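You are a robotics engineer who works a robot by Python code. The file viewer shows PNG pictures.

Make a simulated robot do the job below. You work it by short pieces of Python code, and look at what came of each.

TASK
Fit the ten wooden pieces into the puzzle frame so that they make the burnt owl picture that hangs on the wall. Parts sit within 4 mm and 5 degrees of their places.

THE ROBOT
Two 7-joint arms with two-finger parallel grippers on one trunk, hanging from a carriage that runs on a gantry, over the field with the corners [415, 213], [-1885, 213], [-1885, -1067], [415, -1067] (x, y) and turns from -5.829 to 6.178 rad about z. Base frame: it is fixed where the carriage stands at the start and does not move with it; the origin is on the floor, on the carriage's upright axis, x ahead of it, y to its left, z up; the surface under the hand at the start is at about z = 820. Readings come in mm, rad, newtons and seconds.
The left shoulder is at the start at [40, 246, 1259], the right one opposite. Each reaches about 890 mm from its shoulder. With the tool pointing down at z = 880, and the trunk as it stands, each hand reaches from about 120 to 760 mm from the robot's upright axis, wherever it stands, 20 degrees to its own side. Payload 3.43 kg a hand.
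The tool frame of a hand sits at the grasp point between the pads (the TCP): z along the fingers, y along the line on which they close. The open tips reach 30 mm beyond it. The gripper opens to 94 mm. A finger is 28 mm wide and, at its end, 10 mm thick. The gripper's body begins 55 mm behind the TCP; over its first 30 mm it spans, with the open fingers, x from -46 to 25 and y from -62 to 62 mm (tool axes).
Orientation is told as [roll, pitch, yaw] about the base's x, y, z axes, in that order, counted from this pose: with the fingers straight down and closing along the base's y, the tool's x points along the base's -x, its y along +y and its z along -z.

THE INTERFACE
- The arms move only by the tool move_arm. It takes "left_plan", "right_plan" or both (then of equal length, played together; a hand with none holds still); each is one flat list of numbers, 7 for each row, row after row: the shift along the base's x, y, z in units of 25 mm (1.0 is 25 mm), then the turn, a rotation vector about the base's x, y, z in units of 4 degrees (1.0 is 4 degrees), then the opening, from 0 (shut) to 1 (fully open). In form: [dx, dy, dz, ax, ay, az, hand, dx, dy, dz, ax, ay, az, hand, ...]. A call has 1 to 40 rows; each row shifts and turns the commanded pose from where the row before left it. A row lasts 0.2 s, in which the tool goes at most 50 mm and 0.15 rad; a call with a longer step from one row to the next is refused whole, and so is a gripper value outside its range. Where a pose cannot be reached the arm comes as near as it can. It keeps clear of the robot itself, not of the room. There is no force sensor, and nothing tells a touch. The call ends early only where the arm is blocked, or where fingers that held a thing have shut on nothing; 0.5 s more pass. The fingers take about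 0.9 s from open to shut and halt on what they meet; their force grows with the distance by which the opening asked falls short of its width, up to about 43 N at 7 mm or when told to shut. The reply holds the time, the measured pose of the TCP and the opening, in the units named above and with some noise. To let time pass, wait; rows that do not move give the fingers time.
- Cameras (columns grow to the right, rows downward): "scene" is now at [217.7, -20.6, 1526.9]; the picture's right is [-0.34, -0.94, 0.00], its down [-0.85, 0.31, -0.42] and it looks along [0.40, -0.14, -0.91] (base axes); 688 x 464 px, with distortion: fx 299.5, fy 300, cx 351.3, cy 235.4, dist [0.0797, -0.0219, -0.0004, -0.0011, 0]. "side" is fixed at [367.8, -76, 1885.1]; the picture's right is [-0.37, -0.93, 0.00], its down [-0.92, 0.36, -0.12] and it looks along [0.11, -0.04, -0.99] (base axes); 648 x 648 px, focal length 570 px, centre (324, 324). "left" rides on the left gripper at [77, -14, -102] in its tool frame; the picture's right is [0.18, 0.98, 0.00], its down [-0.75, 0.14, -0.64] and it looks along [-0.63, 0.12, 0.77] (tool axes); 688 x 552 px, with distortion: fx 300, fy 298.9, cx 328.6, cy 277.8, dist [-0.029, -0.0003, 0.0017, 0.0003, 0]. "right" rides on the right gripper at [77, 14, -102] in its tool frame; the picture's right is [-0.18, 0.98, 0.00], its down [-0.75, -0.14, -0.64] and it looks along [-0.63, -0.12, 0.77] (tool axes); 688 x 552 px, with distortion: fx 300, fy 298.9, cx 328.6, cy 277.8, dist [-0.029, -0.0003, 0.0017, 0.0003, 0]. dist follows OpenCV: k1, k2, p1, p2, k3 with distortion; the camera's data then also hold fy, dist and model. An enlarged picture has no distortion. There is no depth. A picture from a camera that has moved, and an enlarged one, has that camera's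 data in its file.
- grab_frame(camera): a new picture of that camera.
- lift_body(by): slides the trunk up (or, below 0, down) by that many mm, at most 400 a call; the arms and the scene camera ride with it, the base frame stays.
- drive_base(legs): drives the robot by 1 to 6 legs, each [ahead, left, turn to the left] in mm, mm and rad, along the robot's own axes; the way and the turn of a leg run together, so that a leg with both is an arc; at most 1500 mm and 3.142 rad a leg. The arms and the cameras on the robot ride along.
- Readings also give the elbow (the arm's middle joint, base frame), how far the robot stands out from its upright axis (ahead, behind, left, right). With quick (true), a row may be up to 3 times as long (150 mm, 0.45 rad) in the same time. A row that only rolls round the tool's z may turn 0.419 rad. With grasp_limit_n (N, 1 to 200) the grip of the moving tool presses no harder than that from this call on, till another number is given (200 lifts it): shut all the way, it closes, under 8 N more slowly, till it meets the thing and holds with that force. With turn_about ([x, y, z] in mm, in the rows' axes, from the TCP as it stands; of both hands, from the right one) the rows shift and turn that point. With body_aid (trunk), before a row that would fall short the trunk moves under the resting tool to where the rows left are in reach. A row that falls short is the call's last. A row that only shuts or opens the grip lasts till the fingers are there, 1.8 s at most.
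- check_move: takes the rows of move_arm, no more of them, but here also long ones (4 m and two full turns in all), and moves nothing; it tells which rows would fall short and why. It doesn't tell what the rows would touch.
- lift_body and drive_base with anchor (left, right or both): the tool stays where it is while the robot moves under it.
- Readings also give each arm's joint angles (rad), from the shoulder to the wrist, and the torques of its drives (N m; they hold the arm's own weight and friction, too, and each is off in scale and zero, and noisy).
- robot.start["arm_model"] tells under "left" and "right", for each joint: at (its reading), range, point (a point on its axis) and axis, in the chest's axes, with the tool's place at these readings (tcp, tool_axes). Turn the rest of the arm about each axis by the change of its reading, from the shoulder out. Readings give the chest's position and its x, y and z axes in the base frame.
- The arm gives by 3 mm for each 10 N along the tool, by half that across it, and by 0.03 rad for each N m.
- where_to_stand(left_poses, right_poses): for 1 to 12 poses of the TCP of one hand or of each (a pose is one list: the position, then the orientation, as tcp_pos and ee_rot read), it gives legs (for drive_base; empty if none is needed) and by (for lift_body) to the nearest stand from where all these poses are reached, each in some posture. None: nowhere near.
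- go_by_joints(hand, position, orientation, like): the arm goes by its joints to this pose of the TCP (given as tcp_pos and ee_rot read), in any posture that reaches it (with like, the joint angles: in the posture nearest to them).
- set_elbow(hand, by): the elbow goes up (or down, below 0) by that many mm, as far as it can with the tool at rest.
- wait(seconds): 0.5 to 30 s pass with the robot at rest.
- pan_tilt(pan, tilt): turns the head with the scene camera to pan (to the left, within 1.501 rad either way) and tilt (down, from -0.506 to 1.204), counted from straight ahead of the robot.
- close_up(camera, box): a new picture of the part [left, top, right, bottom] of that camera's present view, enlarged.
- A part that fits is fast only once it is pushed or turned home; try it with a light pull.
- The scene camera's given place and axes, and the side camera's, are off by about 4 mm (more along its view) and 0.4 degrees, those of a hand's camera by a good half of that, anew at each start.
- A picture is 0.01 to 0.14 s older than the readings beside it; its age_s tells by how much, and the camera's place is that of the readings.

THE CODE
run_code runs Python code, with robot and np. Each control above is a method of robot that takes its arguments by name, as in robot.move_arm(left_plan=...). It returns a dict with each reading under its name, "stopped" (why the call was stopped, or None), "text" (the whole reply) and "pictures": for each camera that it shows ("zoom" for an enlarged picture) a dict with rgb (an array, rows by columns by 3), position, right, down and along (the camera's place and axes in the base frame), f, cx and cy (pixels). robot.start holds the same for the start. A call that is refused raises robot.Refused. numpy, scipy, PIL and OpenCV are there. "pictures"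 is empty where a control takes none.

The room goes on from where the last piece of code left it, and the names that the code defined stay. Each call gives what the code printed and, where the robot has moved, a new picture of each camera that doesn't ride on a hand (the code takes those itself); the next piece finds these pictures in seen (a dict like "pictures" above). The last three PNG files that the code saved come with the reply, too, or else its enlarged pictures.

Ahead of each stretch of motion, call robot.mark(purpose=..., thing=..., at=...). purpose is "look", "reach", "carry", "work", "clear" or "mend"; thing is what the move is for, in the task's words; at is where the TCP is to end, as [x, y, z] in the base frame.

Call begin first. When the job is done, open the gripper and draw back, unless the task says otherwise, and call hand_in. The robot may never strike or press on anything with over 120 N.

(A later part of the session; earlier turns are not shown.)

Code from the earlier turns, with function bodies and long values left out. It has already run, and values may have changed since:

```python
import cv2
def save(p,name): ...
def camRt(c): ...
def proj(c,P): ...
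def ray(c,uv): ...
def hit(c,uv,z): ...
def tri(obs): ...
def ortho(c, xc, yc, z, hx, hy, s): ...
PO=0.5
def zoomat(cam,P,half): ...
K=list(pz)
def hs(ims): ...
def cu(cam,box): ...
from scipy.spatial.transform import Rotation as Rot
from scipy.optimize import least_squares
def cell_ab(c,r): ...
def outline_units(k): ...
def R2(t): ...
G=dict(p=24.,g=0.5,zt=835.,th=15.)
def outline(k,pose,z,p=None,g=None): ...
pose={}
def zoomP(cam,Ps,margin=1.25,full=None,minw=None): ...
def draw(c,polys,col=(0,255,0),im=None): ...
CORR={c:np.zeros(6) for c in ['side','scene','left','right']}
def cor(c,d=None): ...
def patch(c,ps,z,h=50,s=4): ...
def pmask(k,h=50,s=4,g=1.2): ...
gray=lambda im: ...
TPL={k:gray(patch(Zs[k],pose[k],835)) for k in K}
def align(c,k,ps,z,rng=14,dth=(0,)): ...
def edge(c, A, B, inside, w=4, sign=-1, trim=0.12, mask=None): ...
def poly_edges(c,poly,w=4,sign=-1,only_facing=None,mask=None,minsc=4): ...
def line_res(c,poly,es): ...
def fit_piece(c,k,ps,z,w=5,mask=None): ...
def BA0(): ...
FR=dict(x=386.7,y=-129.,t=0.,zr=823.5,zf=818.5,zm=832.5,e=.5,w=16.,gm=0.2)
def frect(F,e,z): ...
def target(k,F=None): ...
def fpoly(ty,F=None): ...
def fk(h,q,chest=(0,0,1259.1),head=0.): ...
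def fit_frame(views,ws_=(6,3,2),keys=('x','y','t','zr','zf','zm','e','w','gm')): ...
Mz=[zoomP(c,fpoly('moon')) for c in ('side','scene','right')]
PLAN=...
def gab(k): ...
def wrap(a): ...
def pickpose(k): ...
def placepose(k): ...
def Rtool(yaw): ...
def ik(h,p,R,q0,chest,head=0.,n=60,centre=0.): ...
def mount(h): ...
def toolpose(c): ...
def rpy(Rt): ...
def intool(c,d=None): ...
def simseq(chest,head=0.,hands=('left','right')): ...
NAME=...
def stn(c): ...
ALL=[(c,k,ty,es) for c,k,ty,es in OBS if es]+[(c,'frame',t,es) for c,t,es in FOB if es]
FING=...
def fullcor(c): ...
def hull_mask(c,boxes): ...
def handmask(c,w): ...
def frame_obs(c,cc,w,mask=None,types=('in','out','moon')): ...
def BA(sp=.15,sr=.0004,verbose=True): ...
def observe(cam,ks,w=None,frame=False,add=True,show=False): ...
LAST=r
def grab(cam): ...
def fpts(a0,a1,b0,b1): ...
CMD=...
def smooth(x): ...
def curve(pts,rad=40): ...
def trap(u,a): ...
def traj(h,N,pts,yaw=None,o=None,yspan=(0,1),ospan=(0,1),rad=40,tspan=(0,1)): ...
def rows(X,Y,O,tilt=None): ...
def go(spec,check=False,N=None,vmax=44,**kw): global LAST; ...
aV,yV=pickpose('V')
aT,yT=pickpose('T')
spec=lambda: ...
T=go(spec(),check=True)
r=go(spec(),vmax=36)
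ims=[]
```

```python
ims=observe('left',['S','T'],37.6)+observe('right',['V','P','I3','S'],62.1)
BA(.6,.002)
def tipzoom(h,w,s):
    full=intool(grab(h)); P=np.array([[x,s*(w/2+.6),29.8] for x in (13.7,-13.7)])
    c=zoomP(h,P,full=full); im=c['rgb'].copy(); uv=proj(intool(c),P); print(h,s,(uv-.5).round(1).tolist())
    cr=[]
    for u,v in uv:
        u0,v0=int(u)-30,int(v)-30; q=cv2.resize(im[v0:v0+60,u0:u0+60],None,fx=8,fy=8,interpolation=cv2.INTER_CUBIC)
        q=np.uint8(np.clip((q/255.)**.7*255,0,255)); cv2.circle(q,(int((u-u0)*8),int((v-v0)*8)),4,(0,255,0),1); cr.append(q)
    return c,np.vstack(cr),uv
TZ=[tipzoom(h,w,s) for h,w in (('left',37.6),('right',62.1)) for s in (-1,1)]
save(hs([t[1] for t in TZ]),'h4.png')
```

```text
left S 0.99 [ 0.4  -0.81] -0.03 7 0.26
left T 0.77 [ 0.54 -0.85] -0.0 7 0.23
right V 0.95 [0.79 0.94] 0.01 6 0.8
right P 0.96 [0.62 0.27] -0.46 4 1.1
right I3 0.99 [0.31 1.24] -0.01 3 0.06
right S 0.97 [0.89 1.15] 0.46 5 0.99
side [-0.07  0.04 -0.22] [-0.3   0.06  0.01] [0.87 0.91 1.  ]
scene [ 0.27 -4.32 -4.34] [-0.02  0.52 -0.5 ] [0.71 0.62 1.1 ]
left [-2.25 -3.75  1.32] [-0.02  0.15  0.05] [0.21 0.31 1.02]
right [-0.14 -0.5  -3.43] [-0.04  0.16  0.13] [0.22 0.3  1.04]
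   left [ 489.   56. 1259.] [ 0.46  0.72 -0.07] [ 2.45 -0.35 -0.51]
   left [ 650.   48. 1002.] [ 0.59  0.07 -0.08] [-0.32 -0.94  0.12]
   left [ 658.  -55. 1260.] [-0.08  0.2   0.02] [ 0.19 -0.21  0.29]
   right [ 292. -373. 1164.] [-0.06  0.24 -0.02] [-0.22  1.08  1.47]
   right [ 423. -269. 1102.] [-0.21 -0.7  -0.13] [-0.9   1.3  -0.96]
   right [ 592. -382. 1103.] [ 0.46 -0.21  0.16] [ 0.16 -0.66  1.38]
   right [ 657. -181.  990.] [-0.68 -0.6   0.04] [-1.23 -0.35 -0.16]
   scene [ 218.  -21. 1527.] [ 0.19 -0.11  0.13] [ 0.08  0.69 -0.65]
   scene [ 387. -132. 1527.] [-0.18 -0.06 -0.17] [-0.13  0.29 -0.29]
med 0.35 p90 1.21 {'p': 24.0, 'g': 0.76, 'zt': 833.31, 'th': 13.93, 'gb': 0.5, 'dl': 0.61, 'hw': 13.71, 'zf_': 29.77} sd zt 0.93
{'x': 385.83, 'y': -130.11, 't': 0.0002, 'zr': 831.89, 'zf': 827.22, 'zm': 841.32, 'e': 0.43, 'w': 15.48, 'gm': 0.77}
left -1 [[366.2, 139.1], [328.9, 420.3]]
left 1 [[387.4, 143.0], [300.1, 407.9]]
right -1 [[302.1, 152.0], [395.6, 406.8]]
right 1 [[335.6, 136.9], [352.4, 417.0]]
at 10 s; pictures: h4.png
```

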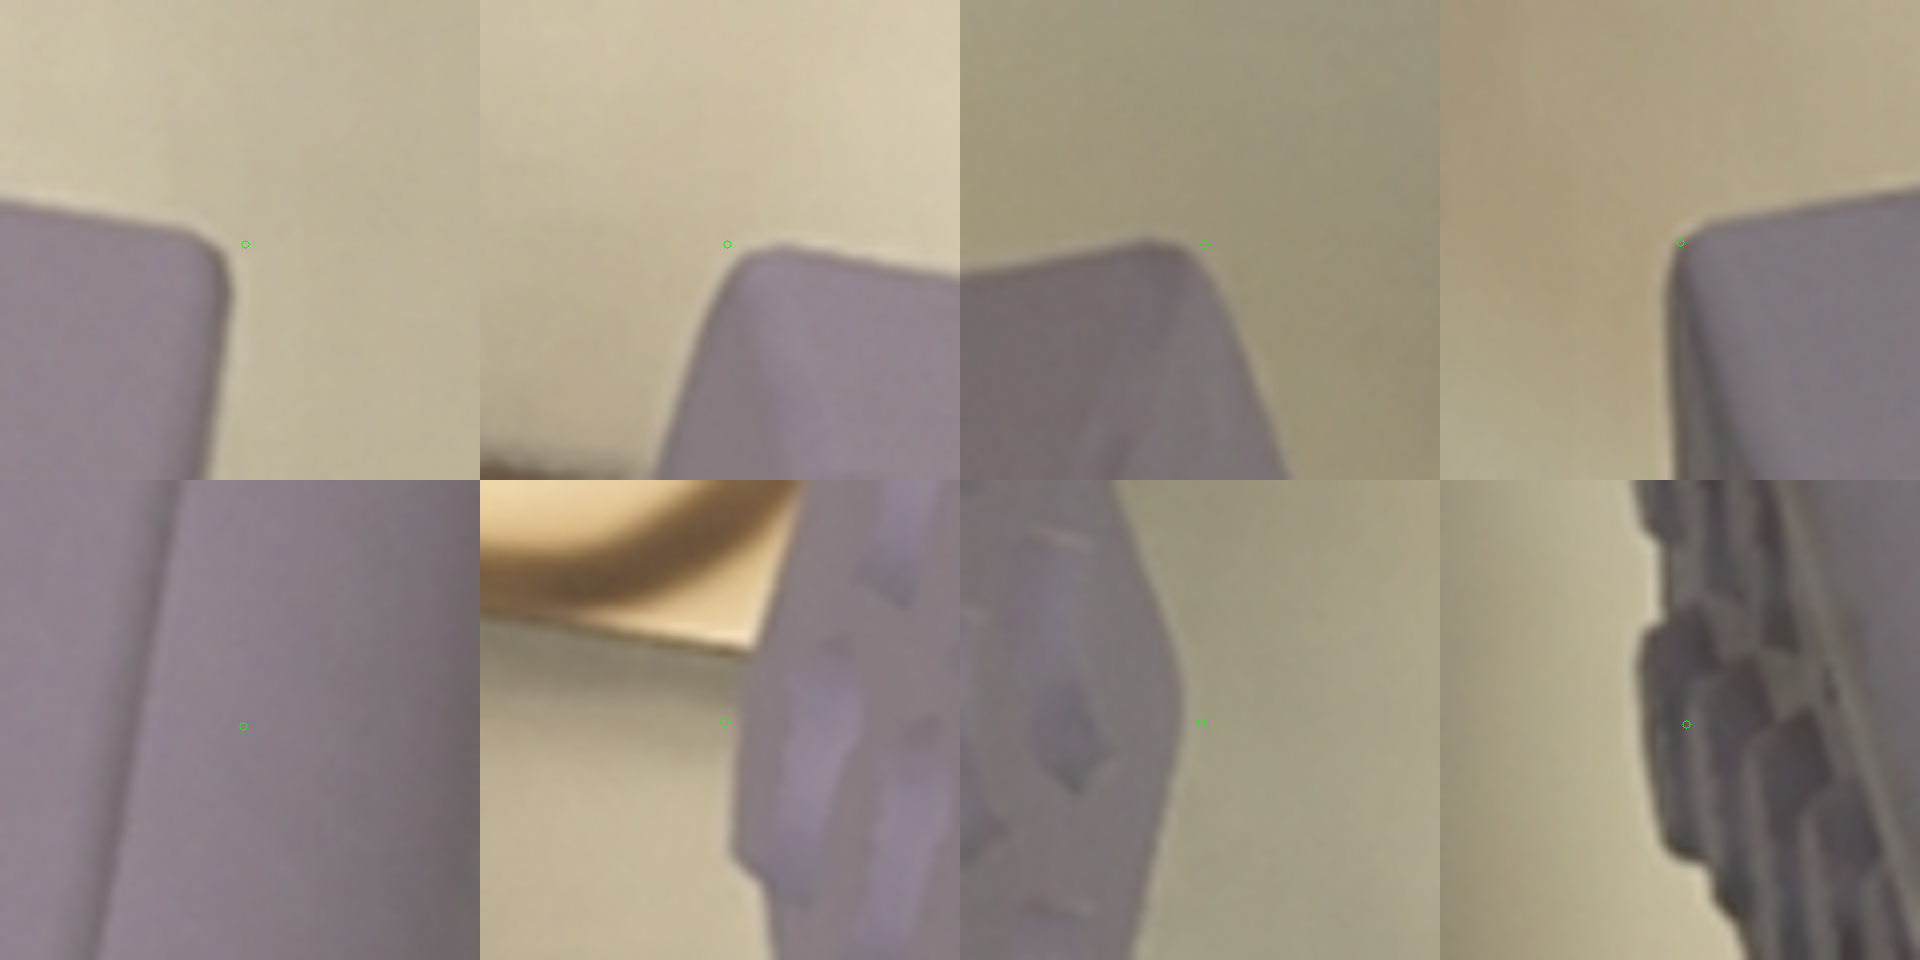

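```python
FING+=[(TZ[0][0],-1,37.6,[(363.1,139.2)]),(TZ[1][0],1,37.6,[(389.3,144.5),(301.5,407)]),(TZ[2][0],-1,62.1,[(300.3,152.4),(393.7,403.4)]),(TZ[3][0],1,62.1,[(336,136.4)])]
BA(.6,.002,False)
def T3(ps,z): return Rot.from_rotvec([0,0,ps[2]]).as_matrix(),np.r_[ps[:2],z]
def patch3(c,R,t,h=50,s=4,mask=None):
    n=int(2*h*s*3); v,u=np.mgrid[0:n,0:n].astype(np.float32)
    q=np.array([[h,h,0],[h,-h,0],[-h,-h,0],[-h,h,0]],float)@R.T+t
    Hm=cv2.getPerspectiveTransform(np.float32([[0,0],[n,0],[n,n],[0,n]])-.5,np.float32(proj(c,q)-PO))
    im=cv2.warpPerspective(gray(c['rgb']),Hm,(n,n),flags=cv2.INTER_LINEAR|cv2.WARP_INVERSE_MAP)
    ok=np.ones(c['rgb'].shape[:2],np.float32) if mask is None else np.float32(~mask)
    ok=cv2.warpPerspective(ok,Hm,(n,n),flags=cv2.INTER_NEAREST|cv2.WARP_INVERSE_MAP)
    return cv2.resize(im,(n//3,)*2,interpolation=cv2.INTER_AREA),cv2.resize(ok,(n//3,)*2,interpolation=cv2.INTER_AREA)>.99
def mktpl():
    for k in K+['M']:
        if k=='M': cs=Mz[:2]; T=T3(target('M'),FR['zm'])
        else: cs=[o[0] for o in ALL if o[1]==k and o[2]=='top' and o[0]['cam'] in('side','scene')]; T=T3(pose[k],G['zt'])
        ims=[patch3(fullcor(c),*T)[0] for c in cs]; m=pmask(k)>0
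        TPL[k]=np.float32(np.mean([(i-i[m].mean())/i[m].std() for i in ims],0)*40+128)
mktpl()
def feat(c,k,R,t,mask=None,rng=6,hw=14,minc=.8):
    im,ok=patch3(c,R,t,mask=mask); im=cv2.GaussianBlur(im,(0,0),1.2 if c['cam'] in('left','right') else .6); tp=cv2.GaussianBlur(TPL[k],(0,0),.5); m=pmask(k,g=1.4)>0; out=[]
    for v in range(hw+rng,400-hw-rng,12):
        for u in range(hw+rng,400-hw-rng,12):
            s=np.s_[v-hw:v+hw,u-hw:u+hw]
            if not(m[s].all() and ok[v-hw-2:v+hw+2,u-hw-2:u+hw+2].all()): continue
            S=cv2.matchTemplate(im[v-hw-rng:v+hw+rng,u-hw-rng:u+hw+rng],tp[s],cv2.TM_CCOEFF_NORMED); j,i=np.unravel_index(S.argmax(),S.shape)
            if S[j,i]<minc or min(i,j)==0 or max(i,j)==2*rng: continue
            g=np.array([S[j+1,i]-S[j-1,i],S[j,i+1]-S[j,i-1]])/2; x=(S[j+1,i+1]+S[j-1,i-1]-S[j+1,i-1]-S[j-1,i+1])/4
            Hs=-np.array([[S[j+1,i]+S[j-1,i]-2*S[j,i],x],[x,S[j,i+1]+S[j,i-1]-2*S[j,i]]]); ev=np.linalg.eigvalsh(Hs)
            if ev[0]<.12*ev[1] or ev[0]<=0: continue
            d=np.array([j,i])-rng+np.linalg.solve(Hs,g); q=np.array([50-v/4,50-u/4,0]); q2=q-np.r_[d/4,0]
            out.append(np.r_[q,proj(c,q2@R.T+t)])
    return np.array(out).reshape(-1,5)
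def coarse(c,k,R,t,rng=6,mask=None):
    im,ok=patch3(c,R,t,50+rng,mask=mask); m=pmask(k)*np.uint8(cv2.erode(np.uint8(ok),np.ones((9,9)))[4*rng:-4*rng,4*rng:-4*rng])
    S=np.nan_to_num(cv2.matchTemplate(im,TPL[k],cv2.TM_CCOEFF_NORMED,mask=m),nan=-1,posinf=-1,neginf=-1); v,u=np.unravel_index(S.argmax(),S.shape)
    return t+R@[rng-v/4,rng-u/4,0],S[v,u]
def fit3(c,k,R,t,mask=None,sz=5,stilt=.05,rng=6,edges=True):
    if rng: t,sc=coarse(c,k,R,t,rng,mask)
    R0_,t0_=R,t; x=np.zeros(6); o0=outline(k,[0,0,0],0)
    un=lambda x:(R0_@Rot.from_rotvec(x[3:]).as_matrix(),t0_+R0_@x[:3])
    ppm=c['f']/np.linalg.norm(t-c['position'])
    for it in range(3):
        F=feat(c,k,*un(x),mask,rng=8 if it==0 else 3); R,t=un(x)
        es=poly_edges(c,o0@R.T+t,max(1.5,.3*ppm),mask=mask,minsc=8) if (it and edges) else []
        def f(x):
            R,t=un(x); return np.r_[(proj(c,F[:,:3]@R.T+t)-F[:,3:]).ravel()/(.05*ppm),line_res(c,o0@R.T+t,es)/(.04*ppm),x[2]/sz,x[3:5]/stilt,x[:2]/50,x[5]]
        s=least_squares(f,x,loss='cauchy' if it else 'soft_l1',f_scale=1.5,x_scale=[1,1,1,.02,.02,.02]); x=s.x
    return (*un(x),dict(n=len(F),ne=len(es),med=round(float(np.median(np.abs(s.fun))*.05),3)),F,es)
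FLIP=np.diag([-1.,1,-1])
def inhand(c):
    # camera in the hand frame H (z up, x away from the camera, origin TCP)
    o=intool(c)
    for kk in ('position','right','down','along'): o[kk]=FLIP@o[kk]
    return o
def Rz(y): return Rot.from_rotvec([0,0,y]).as_matrix()
def eul(R): return Rot.from_matrix(R).as_euler('xyz')
def rel(h,k,R,t,w,show=None,**kw):
    full=inhand(grab(h)); c=zoomP(h,outline(k,[0,0,0],0)@R.T+t,full=full,margin=1.2); ch=inhand(c)
    R,t,inf,F,es=fit3(ch,k,R,t,handmask(c,w),**kw)
    g=R@np.r_[gab(k),0]+t; e=eul(R@Rz(np.radians(PLAN[k][1])))
    print(k,'grasp pt in hand',g.round(2),'tilt/yaw err deg',np.degrees(e).round(2),inf)
    if show: save(draw(ch,[outline(k,[0,0,0],0)@R.T+t]),show)
    return R,t,g,e
def world2hand(h,R,t): Rh=Rz(CMD[h]['y']); return Rh.T@R,Rh.T@(t-CMD[h]['p'])
mV=rel('right','V',*world2hand('right',*T3(pose['V'],G['zt'])),62.1,'h5.png')
mT=rel('left','T',*world2hand('left',*T3(pose['T'],G['zt'])),37.6,'h6.png')
mV=rel('right','V',*world2hand('right',*T3(pose['V'],G['zt'])),62.1,stilt=.002)
mT=rel('left','T',*world2hand('left',*T3(pose['T'],G['zt'])),37.6,stilt=.002)
```

```text
side [ 0.    0.18 -0.74] [-0.3   0.06  0.01] [0.85 0.89 0.73]
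scene [ 0.37 -4.35 -4.89] [-0.02  0.52 -0.5 ] [0.68 0.62 0.83]
left [-2.24 -3.65  0.78] [-0.02  0.15  0.05] [0.2  0.27 0.68]
right [-0.09 -0.34 -3.99] [-0.04  0.17  0.12] [0.19 0.26 0.69]
med 0.35 p90 1.18 {'p': 24.0, 'g': 0.76, 'zt': 833.82, 'th': 13.93, 'gb': 0.5, 'dl': 0.81, 'hw': 13.68, 'zf_': 29.78} sd zt 0.66
{'x': 385.6, 'y': -130.15, 't': 0.0001, 'zr': 832.41, 'zf': 827.74, 'zm': 841.84, 'e': 0.43, 'w': 15.48, 'gm': 0.77}
V grasp pt in hand [ -1.06   0.79 -53.59] tilt/yaw err deg [-0.16  0.11 -0.16] {'n': 42, 'ne': 6, 'med': 0.017}
T grasp pt in hand [ -1.22   0.32 -65.96] tilt/yaw err deg [-0.27  0.02  0.25] {'n': 60, 'ne': 7, 'med': 0.023}
V grasp pt in hand [ -1.03   0.78 -53.65] tilt/yaw err deg [-0.07  0.06 -0.12] {'n': 42, 'ne': 6, 'med': 0.019}
T grasp pt in hand [ -1.21   0.32 -66.  ] tilt/yaw err deg [-0.24  0.01  0.25] {'n': 60, 'ne': 7, 'med': 0.025}
at 10 s; pictures: h5.png, h6.png
```

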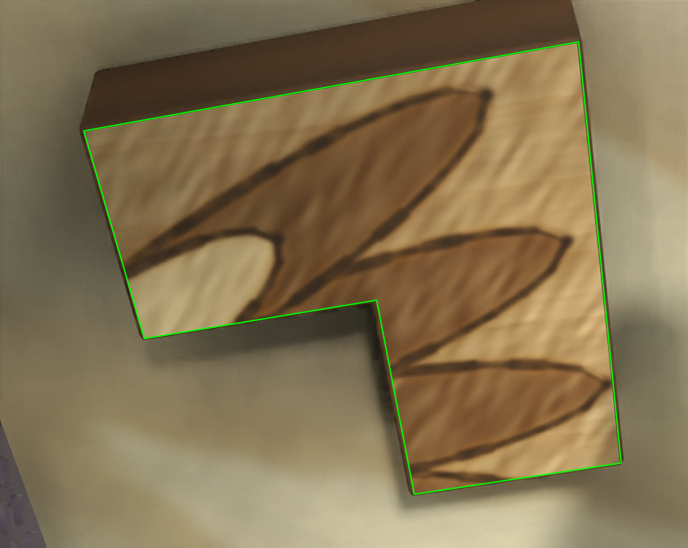

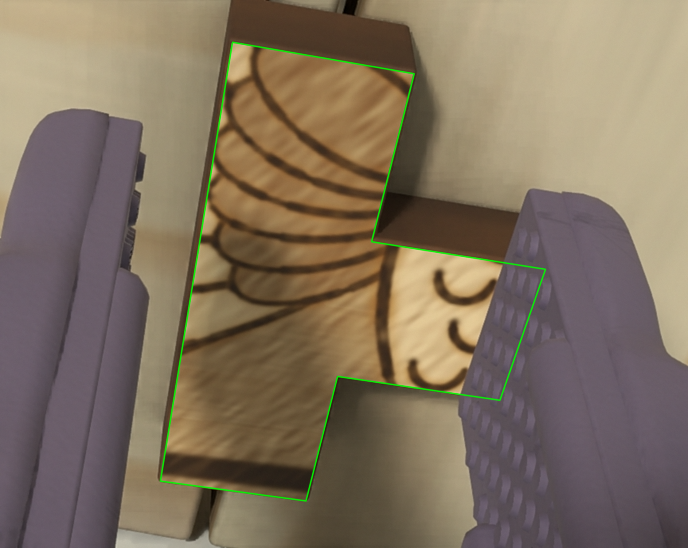

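```python
DEPTH={k:7.5 for k in K}; DEPTH['L']=4.5
HELD={}
def grip(h,o,**kw):
    global LAST
    r=robot.move_arm(**{h+'_plan':[0,0,0,0,0,0,o/94]},**kw); LAST=r; CMD[h]['o']=o; print('opening',r[h+'_opening'],'t',r['time_s'],r['stopped']); return r
def pick(k,m):
    h=PLAN[k][0]; R,t,g,e=m; C=CMD[h]
    P=C['p']+Rz(C['y'])@(g+[0,0,30-DEPTH[k]])
    robot.mark(purpose='reach',thing=NAME[k],at=P.round(1).tolist())
    go({h:dict(pts=[P+[0,0,14],P],yaw=C['y']+e[2],yspan=(0,.6))},vmax=12)
    r=grip(h,0,grasp_limit_n=20)
    Rn=Rz(-np.radians(PLAN[k][1])); tn=np.array([0,0,DEPTH[k]-30])-Rn@np.r_[gab(k),0]
    HELD[k]=rel(h,k,Rn,tn,r[h+'_opening'],'held_%s.png'%k)
pick('V',mV)
```

```text
right 4 cmd [ 721.66 -142.61  856.85] 0.7068 read [722.0, -142.3, 856.3] [0.001, 0.003, 0.712] 62.1 [1.581, 0.023, -2.114, 1.126, -1.077, 0.234, 2.016] [549.1, -339.2, 1245.8]
t 11.5 chest [168.8, -110.4, 1259.3] stopped None
opening 46.5 t 13.3 None
V grasp pt in hand [  0.87  -0.07 -22.94] tilt/yaw err deg [-0.21  0.01 -0.31] {'n': 28, 'ne': 3, 'med': 0.03}
at 13 s; pictures: scene, side, held_V.png
```

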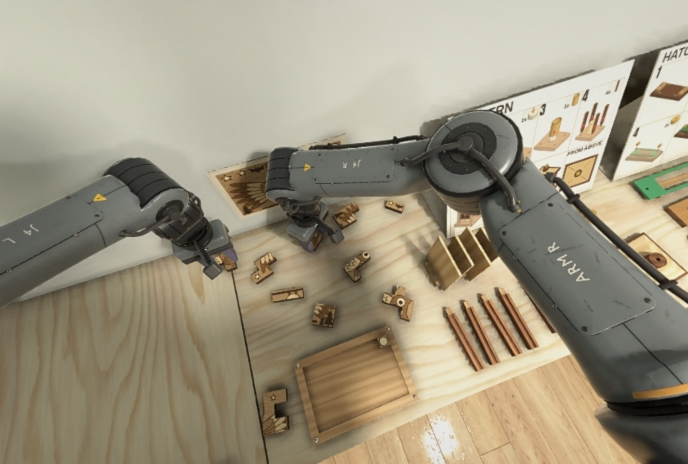

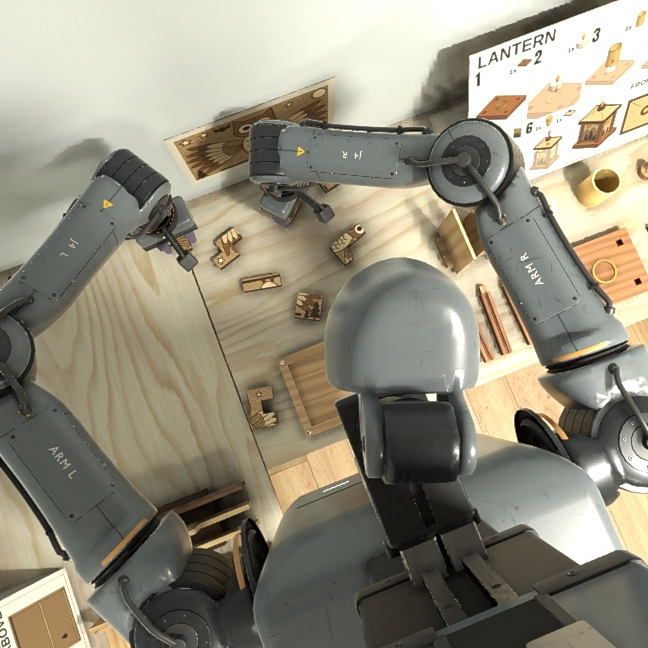

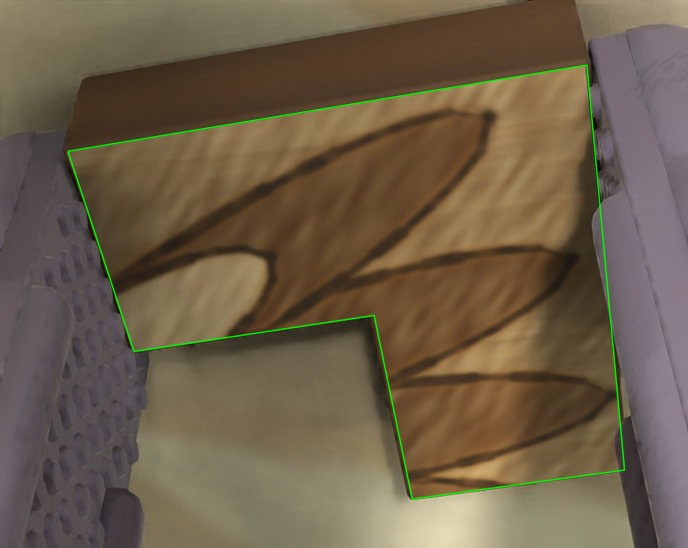

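```python
PLACED={}
def tcp_for(k,ztop,tg=None):
    R,t,g,e=HELD[k]; tg=target(k) if tg is None else tg
    y=np.radians(PLAN[k][1])+tg[2]-e[2]
    return np.r_[tg[:2],ztop]-Rz(y)@t,y
def carry(k,clear=4,via=None,zc=905,yspan=(.08,.95),zb=None):
    h=PLAN[k][0]; C=CMD[h]; P,y=tcp_for(k,(zb or FR['zm'])+14+clear)
    robot.mark(purpose='carry',thing=NAME[k],at=tcp_for(k,FR['zm'])[0].round(1).tolist())
    return go({h:dict(pts=[np.r_[C['p'][:2],zc]]+(via or [])+[np.r_[P[:2],zc],P],yaw=y,yspan=yspan,rad=35)},vmax=36)
def localize(h,statics,excl=None,save_as=None):
    # camera pose against the frame, the moon, placed pieces and loose pieces
    w=LAST[h+'_opening']; full=grab(h); fc_=cor(full); obs=[]; ims=[]
    def occl(c,cc,skip=None,rim=False):
        m=np.uint8(handmask(c,w)); prs=[]
        if excl:
            R,t=HELD[excl][:2]; prs.append((inhand(c),outline(excl,[0,0,0],0.3,g=-.3)@R.T+t,R@[0,0,-14.6]))
        if rim: prs+=[(cc,outline(k,ps,FR['zm']+.3,g=-.7),np.array([0,0,-10])) for k,ps in {**PLACED,'M':target('M')}.items()]
        for cm,top,d in prs:
            a,b=proj(cm,top),proj(cm,top+d)
            if ((top-cm['position'])@cm['along']).min()<10: continue
            for q in [a,b]+[np.array([a[i-1],a[i],b[i],b[i-1]]) for i in range(len(a))]: cv2.fillPoly(m,[np.int32(q)],1)
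        return m>0
    frs=[]
    for k in statics:
        if isinstance(k,str):
            T=T3(target('M'),FR['zm']) if k=='M' else T3(PLACED[k],FR['zm']) if k in PLACED else T3(pose[k],G['zt'])
            o=outline(k,[0,0,0],0)@T[0].T+T[1]; c=zoomP(h,o,full=fc_,margin=1.2); cc=cor(c)
            R,t,inf,F,es=fit3(cc,k,*T,occl(c,cc),sz=2,stilt=.01,rng=4); print('  ',k,(t-T[1]).round(2),inf)
            if inf['n']+inf['ne']>=4 and inf['med']<.08: obs.append((c,k,F[:,:3]@T[0].T+T[1],F[:,3:],o,es,c['f']/np.linalg.norm(T[1]-c['position'])))
        else: frs.append(zoomP(h,k,full=fc_,margin=1.05))
    d=np.zeros(6); fo=[]
    for it,wd in enumerate((0,.6,.3) if obs else (2,.6,.3)):
        if wd:
            fo=[]
            for c in frs:
                cc=cor(c,CORR[h]+d); ppm=c['f']/170; m=occl(c,cc,rim=True)
                fo+=[(o,ppm) for o in frame_obs(c,cc,max(2,wd*ppm),m,('in','out'))]
        def parts(d):
            r=[]
            for c,k,P,uv,o,es,ppm in obs:
                cc=cor(c,CORR[h]+d); r.append(np.r_[(proj(cc,P)-uv).ravel()/(.1*ppm),line_res(cc,o,es)/(.05*ppm)])
            r+=[line_res(cor(o[0],CORR[h]+d),fpoly(o[2]),o[3])/(.12*ppm) for o,ppm in fo]
            return r
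        s=least_squares(lambda d:np.concatenate(parts(d)+[d/np.r_[[1.]*3,[.003]*3]]),d,loss='cauchy' if it else 'soft_l1',f_scale=1.5,x_scale=[1,1,1,.005,.005,.005]); d=s.x
    print('  resid',[(o[1],round(float(np.median(np.abs(r))),1)) for o,r in zip(obs,parts(d))],[(o[2],[e[0] for e in o[3]],(r*.12).round(2).tolist()) for (o,_),r in zip(fo,parts(d)[len(obs):])])
    cw=cor(full,CORR[h]+d); Rw,tw=camRt(cw); Rh,th=camRt(inhand(full)); R=Rw.T@Rh; t=tw-R@th
    print('  hand',t.round(2),'- cmd',(t-CMD[h]['p']).round(2),'rot err deg',np.degrees(Rot.from_matrix(R@Rz(CMD[h]['y']).T).as_rotvec()).round(2),'read-cmd',(np.array(LAST[h+'_tcp_pos'])-CMD[h]['p']).round(1))
    if save_as: save(draw(cw,[fpoly('in'),fpoly('moon')]+[outline(k,ps,FR['zm']) for k,ps in PLACED.items()]),save_as)
    return R,t
carry('V')
HELD['V']=rel('right','V',*HELD['V'][:2],LAST['right_opening'])
save(hs([grab('right'),zoomP('scene',fpoly('out'))]),'i1.png')
```

```text
right 22 cmd [ 405.98 -202.21  882.79] -3.136 read [406.5, -202.9, 881.8] [0.0, 0.001, -3.136] 46.5 [1.789, 0.173, -2.244, 2.381, -0.958, -0.278, 0.464] [542.0, -391.1, 1312.9]
t 18.0 chest [168.7, -110.4, 1258.5] stopped None
V grasp pt in hand [  0.51   0.   -22.44] tilt/yaw err deg [-0.21  0.43 -0.28] {'n': 27, 'ne': 2, 'med': 0.023}
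at 18 s; pictures: scene, side, i1.png
```

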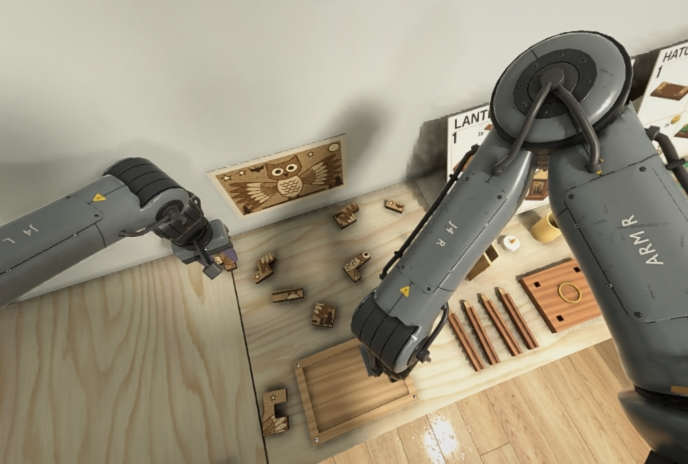

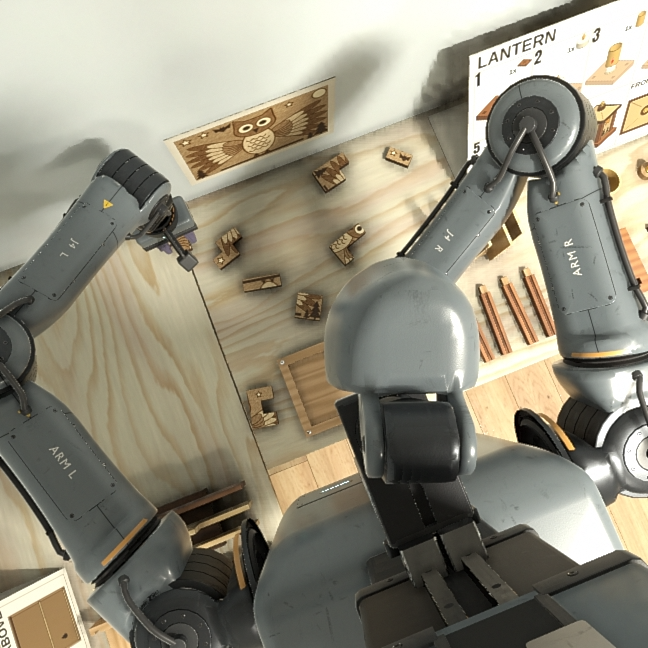

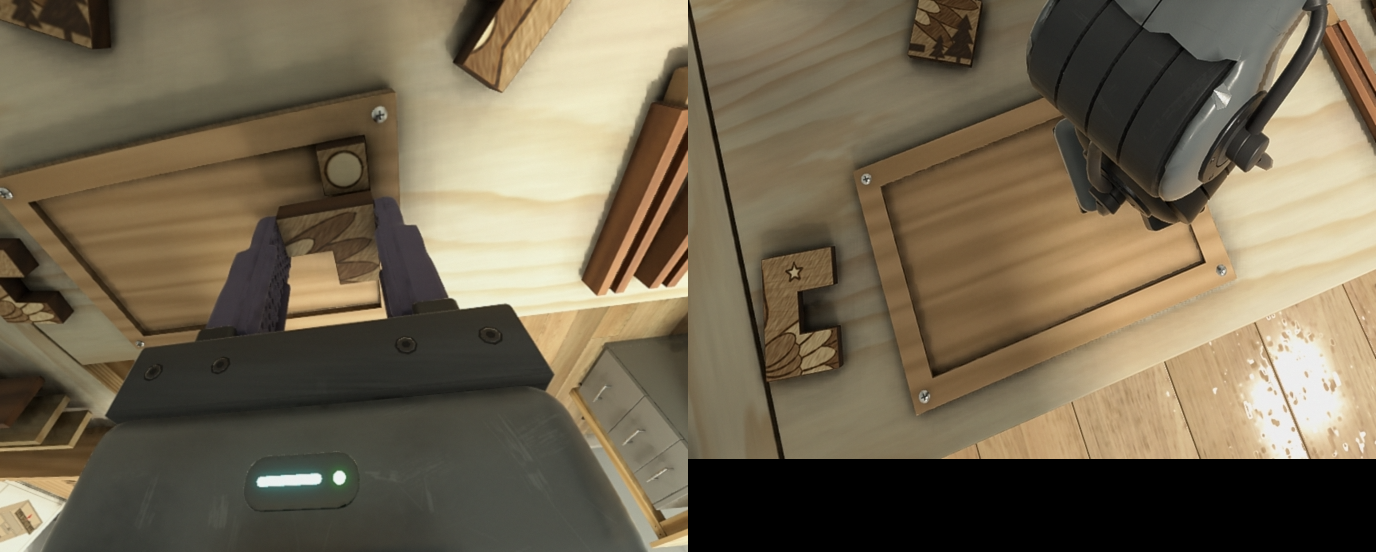

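```python
def handmask(c,w):
    b=[(-26,26,-66,66,-62,-52)]
    for s in (-1,1): b+=[(-14.6,14.6,s*(w/2+.1),s*(w/2+11),10,30.6),(-15.5,15.5,s*(w/2+.1),s*(w/2+16),-55,14),(11,14.5,s*(w/2-1.8),s*(w/2+1),-40,10),(-14.5,-11,s*(w/2-1.8),s*(w/2+1),-40,10)]
    m=hull_mask(intool(c),b)
    v,u=np.mgrid[0:m.shape[0]:4,0:m.shape[1]:4]; P=hit(intool(c),np.stack([u,v],-1).astype(float),-53)
    return m|(cv2.resize(np.uint8(P[...,0]<15),m.shape[::-1])>0)
TPL0=dict(TPL)
def retpl(c,k,R,t,w):
    im,ok=patch3(inhand(c),R,t,mask=handmask(c,w)); ok=cv2.erode(np.uint8(ok),np.ones((7,7)))>0; m=(pmask(k)>0)&ok
    im=cv2.GaussianBlur(im,(0,0),1.0); im=(im-im[m].mean())/im[m].std()*TPL0[k][m].std()+TPL0[k][m].mean()
    TPL[k]=np.float32(np.where(ok,im,TPL0[k]))
cV=[o[0] for o in ALL if o[1]=='V' and o[0]['cam']=='right'][-1]
for ed in (True,False):
    print(fit3(inhand(cV),'V',*mV[:2],handmask(cV,62.1),edges=ed)[1:3],mV[1])
m1=rel('right','V',*HELD['V'][:2],46.5)
retpl(cV,'V',*mV[:2],62.1)
for i in range(3): HELD['V']=rel('right','V',*HELD['V'][:2],46.5,'i2.png')
Rh,th=localize('right',['M',fpts(45,80,-115,-50),fpts(45,80,-50,30),fpts(20,80,40,115),fpts(-80,-30,-100,-40),fpts(-70,0,60,115)],'V','i3.png')
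def err(k,Rh,th):
    R,t=HELD[k][:2]; Rw,tw=Rh@R,Rh@t+th; e=tw-np.r_[target(k)[:2],FR['zm']]; a=eul(Rw)-[0,0,FR['t']]
    print(k,'offset from place',e.round(2),'deg',np.degrees(a).round(2)); return e,a
e,a=err('V',Rh,th)
```

```text
(array([  2.4061,   4.8197, -53.479 ]), {'n': 42, 'ne': 6, 'med': 0.016}) [  2.4739   4.7747 -53.657 ]
(array([  2.4224,   4.8232, -53.5259]), {'n': 42, 'ne': 0, 'med': 0.013}) [  2.4739   4.7747 -53.657 ]
V grasp pt in hand [  0.35   0.06 -22.2 ] tilt/yaw err deg [-0.52  0.56 -0.45] {'n': 28, 'ne': 3, 'med': 0.02}
V grasp pt in hand [  0.57  -0.04 -22.57] tilt/yaw err deg [-0.25  0.5  -0.3 ] {'n': 31, 'ne': 3, 'med': 0.022}
V grasp pt in hand [  0.56  -0.04 -22.55] tilt/yaw err deg [-0.26  0.52 -0.31] {'n': 31, 'ne': 3, 'med': 0.022}
V grasp pt in hand [  0.59  -0.05 -22.61] tilt/yaw err deg [-0.21  0.49 -0.28] {'n': 32, 'ne': 3, 'med': 0.025}
   M [-0.12 -0.27  0.43] {'n': 6, 'ne': 4, 'med': 0.023}
  resid [('M', 0.4)] [('in', [3], [-0.03, -0.01]), ('out', [3], [0.16, 0.21]), ('in', [3], [-0.0, 0.03]), ('out', [3], [-0.12, -0.09]), ('in', [0, 3], [0.01, 0.05, 0.04, 0.05]), ('out', [3], [-0.08, 0.05]), ('in', [2], [0.03, 0.03]), ('in', [0], [-0.01, -0.01])]
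  hand [ 407.32 -202.53  882.38] - cmd [ 1.35 -0.32 -0.41] rot err deg [-0.07 -0.01  0.12] read-cmd [ 0.5 -0.7 -1. ]
V offset from place [ 1.64 -0.37 17.89] deg [ 0.14 -0.5   0.15]
at 18 s; pictures: i2.png, i3.png
```

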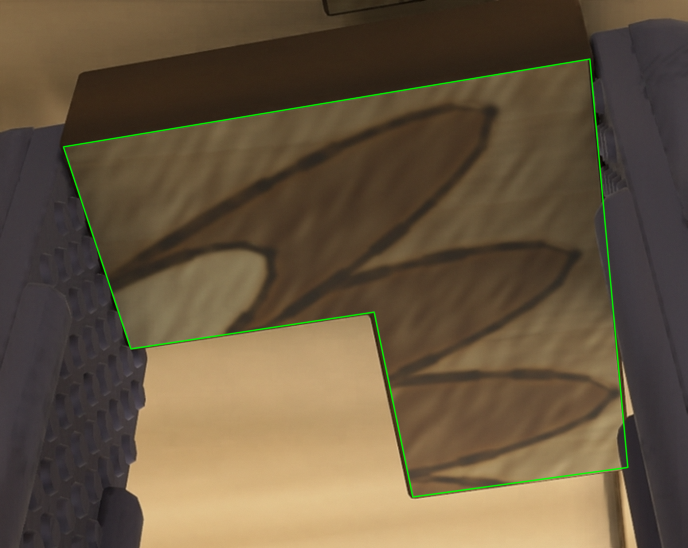

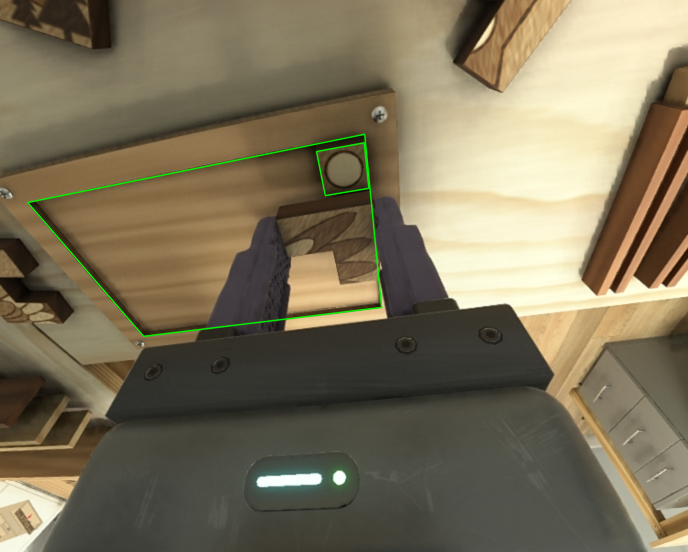

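```python
def lower(k,e,a,hgt,bias=(0,0),N=4,tilt=False,first=.25):
    h=PLAN[k][0]; C=CMD[h]; t=HELD[k][1]; y=C['y']-a[2]
    dR=Rot.from_rotvec(np.r_[-a[:2]*tilt,-a[2]]).as_matrix(); v=Rz(C['y'])@t
    d=np.r_[bias,hgt]-e-(dR@v-v); P=C['p']+d
    return go({h:dict(pts=[C['p']+d*[1,1,first],P],yaw=y,yspan=(0,.45),rad=1,tilt=-a[:2]*tilt)},N=N)
def meas(k,statics,name=None):
    h=PLAN[k][0]; HELD[k]=rel(h,k,*HELD[k][:2],LAST[h+'_opening'],name and name+'a.png',rng=3)
    Rh,th=localize(h,statics,k,name and name+'b.png'); return err(k,Rh,th)
SV=['M',fpts(45,80,-115,-50),fpts(45,80,-50,30),fpts(20,80,40,115),fpts(-80,-30,-100,-40),fpts(-70,0,60,115)]
lower('V',e,a,6.5,bias=(-.6,.2))
e,a=meas('V',SV,'j1')
```

```text
right 4 cmd [ 403.75 -201.65  871.4 ] -3.1387 read [404.0, -203.0, 871.5] [0.002, 0.002, -3.136] 46.5 [1.759, 0.161, -2.262, 2.363, -0.953, -0.305, 0.459] [544.8, -389.3, 1301.0]
t 19.2 chest [168.8, -110.5, 1258.6] stopped None
V grasp pt in hand [  0.72  -0.07 -22.8 ] tilt/yaw err deg [-0.11  0.27 -0.24] {'n': 29, 'ne': 3, 'med': 0.02}
   M [-0.11  1.05 -1.03] {'n': 8, 'ne': 3, 'med': 0.04}
  resid [('M', 1.0)] [('in', [3], [-0.09, -0.05]), ('out', [3], [0.14, 0.2]), ('in', [3], [-0.03, 0.05]), ('out', [3], [-0.13, -0.08]), ('in', [0, 3], [-0.04, 0.06, 0.02, 0.07]), ('out', [3], [-0.1, 0.02]), ('in', [2], [0.05, -0.1]), ('in', [0], [-0.02, 0.02])]
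  hand [ 405.22 -202.37  871.95] - cmd [ 1.46 -0.72  0.55] rot err deg [-0.2  -0.1   0.16] read-cmd [ 0.2 -1.4  0.1]
V offset from place [-0.57 -0.24  7.3 ] deg [-0.1  -0.37  0.09]
at 19 s; pictures: scene, side, j1a.png, j1b.png
```

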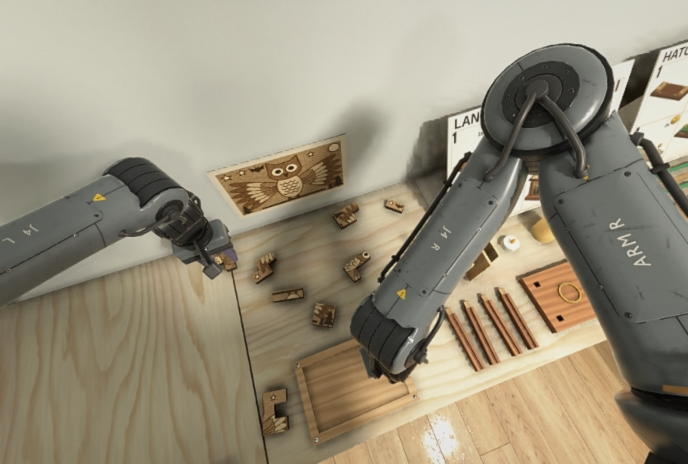

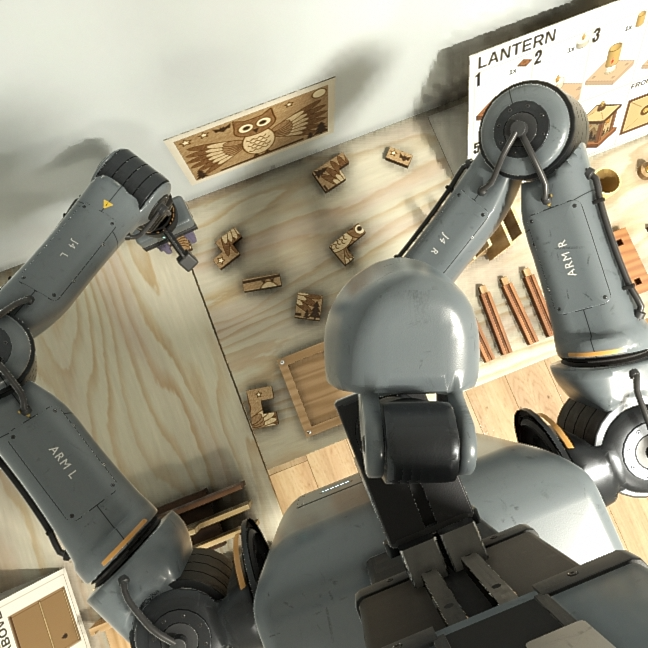

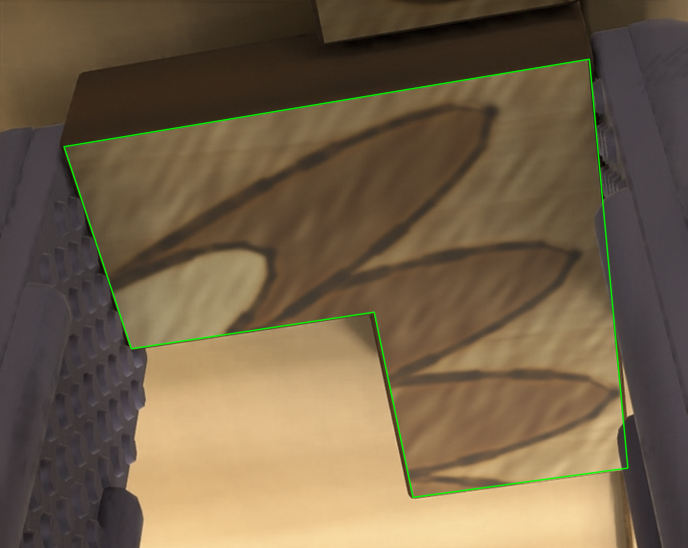

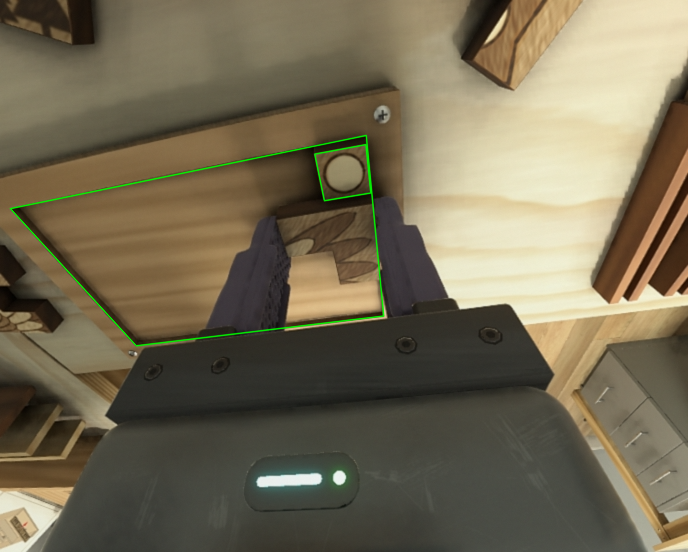

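```python
lower('V',e,a,-.3,bias=(0,.05),N=3)
e,a=meas('V',SV,'j2')
```

```text
right 3 cmd [ 404.32 -201.36  863.8 ] -3.1401 read [403.4, -201.2, 864.2] [0.0, 0.001, -3.136] 46.5 [1.74, 0.157, -2.272, 2.347, -0.946, -0.319, 0.445] [546.3, -385.5, 1297.9]
t 20.0 chest [168.9, -110.5, 1258.7] stopped None
V grasp pt in hand [  0.86  -0.11 -23.02] tilt/yaw err deg [ 0.02  0.08 -0.16] {'n': 30, 'ne': 4, 'med': 0.028}
   M [1.09 0.49 0.8 ] {'n': 5, 'ne': 3, 'med': 0.033}
  resid [('M', 0.8)] [('in', [3], [-0.02, -0.02]), ('out', [3], [0.2, 0.23]), ('in', [3], [0.0, 0.05]), ('out', [3], [-0.13, -0.08]), ('in', [0, 3], [-0.07, 0.02, 0.04, 0.08]), ('out', [0, 3], [0.15, 0.01, -0.1, -0.0]), ('in', [0], [-0.05, 0.01])]
  hand [ 405.42 -201.4   865.02] - cmd [ 1.1  -0.04  1.22] rot err deg [-0.18 -0.02  0.28] read-cmd [-0.9  0.2  0.4]
V offset from place [-0.53  0.78  0.16] deg [-0.2  -0.09  0.19]
at 20 s; pictures: scene, side, j2a.png, j2b.png
```

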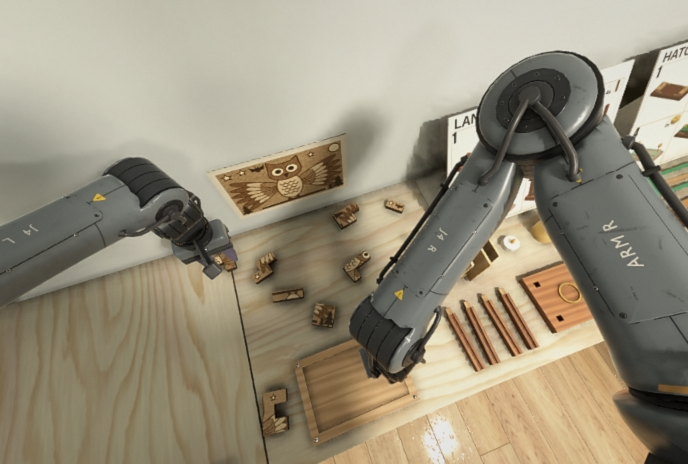

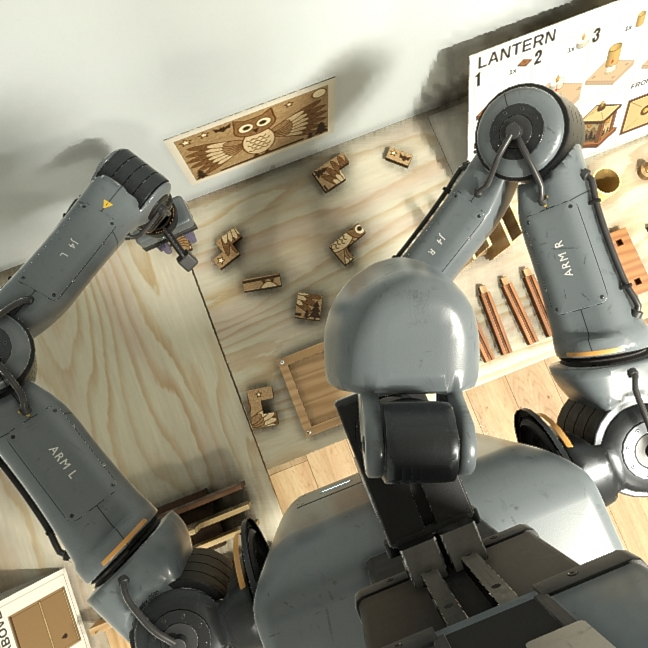

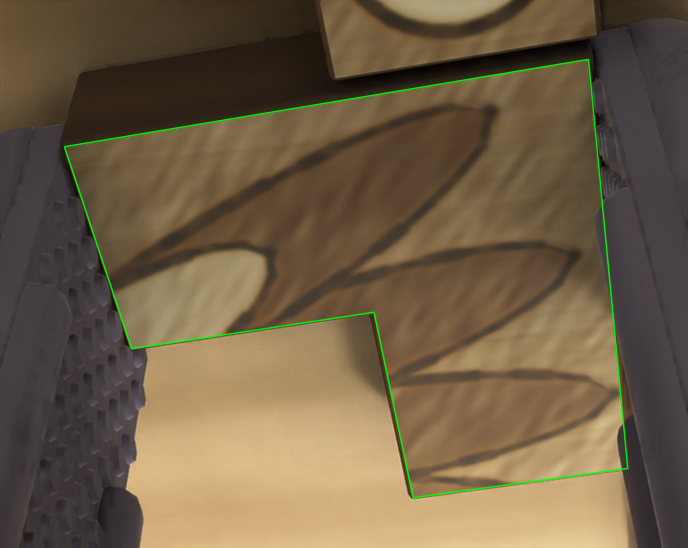

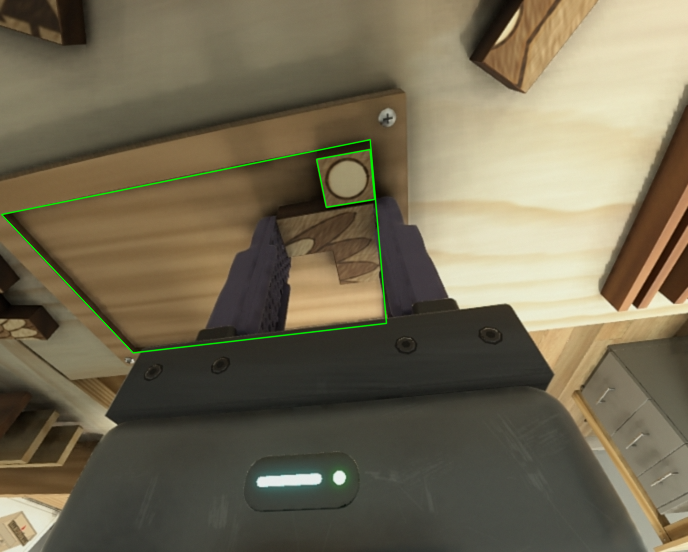

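```python
def nudge(k,e,a,bias=(0,0),dz=0):
    h=PLAN[k][0]; C=CMD[h]; v=Rz(C['y'])@HELD[k][1]
    d=np.r_[np.array(bias)-e[:2],dz]-(Rz(-a[2])@v-v)
    return go({h:dict(pts=[C['p']+d],yaw=C['y']-a[2])},N=1)
nudge('V',e,a,(.1,-.3))
e,a=meas('V',SV)
```

```text
right 1 cmd [ 404.96 -202.45  863.8 ] 3.1397 read [403.6, -201.6, 864.2] [0.0, 0.002, 3.141] 46.5 [1.74, 0.161, -2.272, 2.347, -0.946, -0.319, 0.45] [547.9, -387.7, 1295.8]
t 20.4 chest [168.8, -110.3, 1258.6] stopped None
V grasp pt in hand [  0.86  -0.12 -23.02] tilt/yaw err deg [ 0.05  0.09 -0.16] {'n': 30, 'ne': 4, 'med': 0.028}
   M [1.55 1.2  0.64] {'n': 5, 'ne': 3, 'med': 0.038}
  resid [('M', 0.8)] [('in', [3], [-0.05, -0.02]), ('out', [3], [0.17, 0.22]), ('in', [3], [-0.01, 0.04]), ('out', [3], [-0.14, -0.09]), ('in', [0, 3], [-0.1, 0.03, 0.04, 0.08]), ('out', [0, 3], [0.12, 0.08, -0.1, 0.0]), ('in', [0], [-0.08, -0.02])]
  hand [ 405.53 -201.78  864.98] - cmd [0.57 0.67 1.19] rot err deg [-0.07  0.04  0.  ] read-cmd [-1.4  0.9  0.4]
V offset from place [-0.47  0.48  0.13] deg [-0.12 -0.05 -0.27]
at 20 s; pictures: scene, side, 256_zoom.png, 257_zoom.png, 258_zoom.png
```

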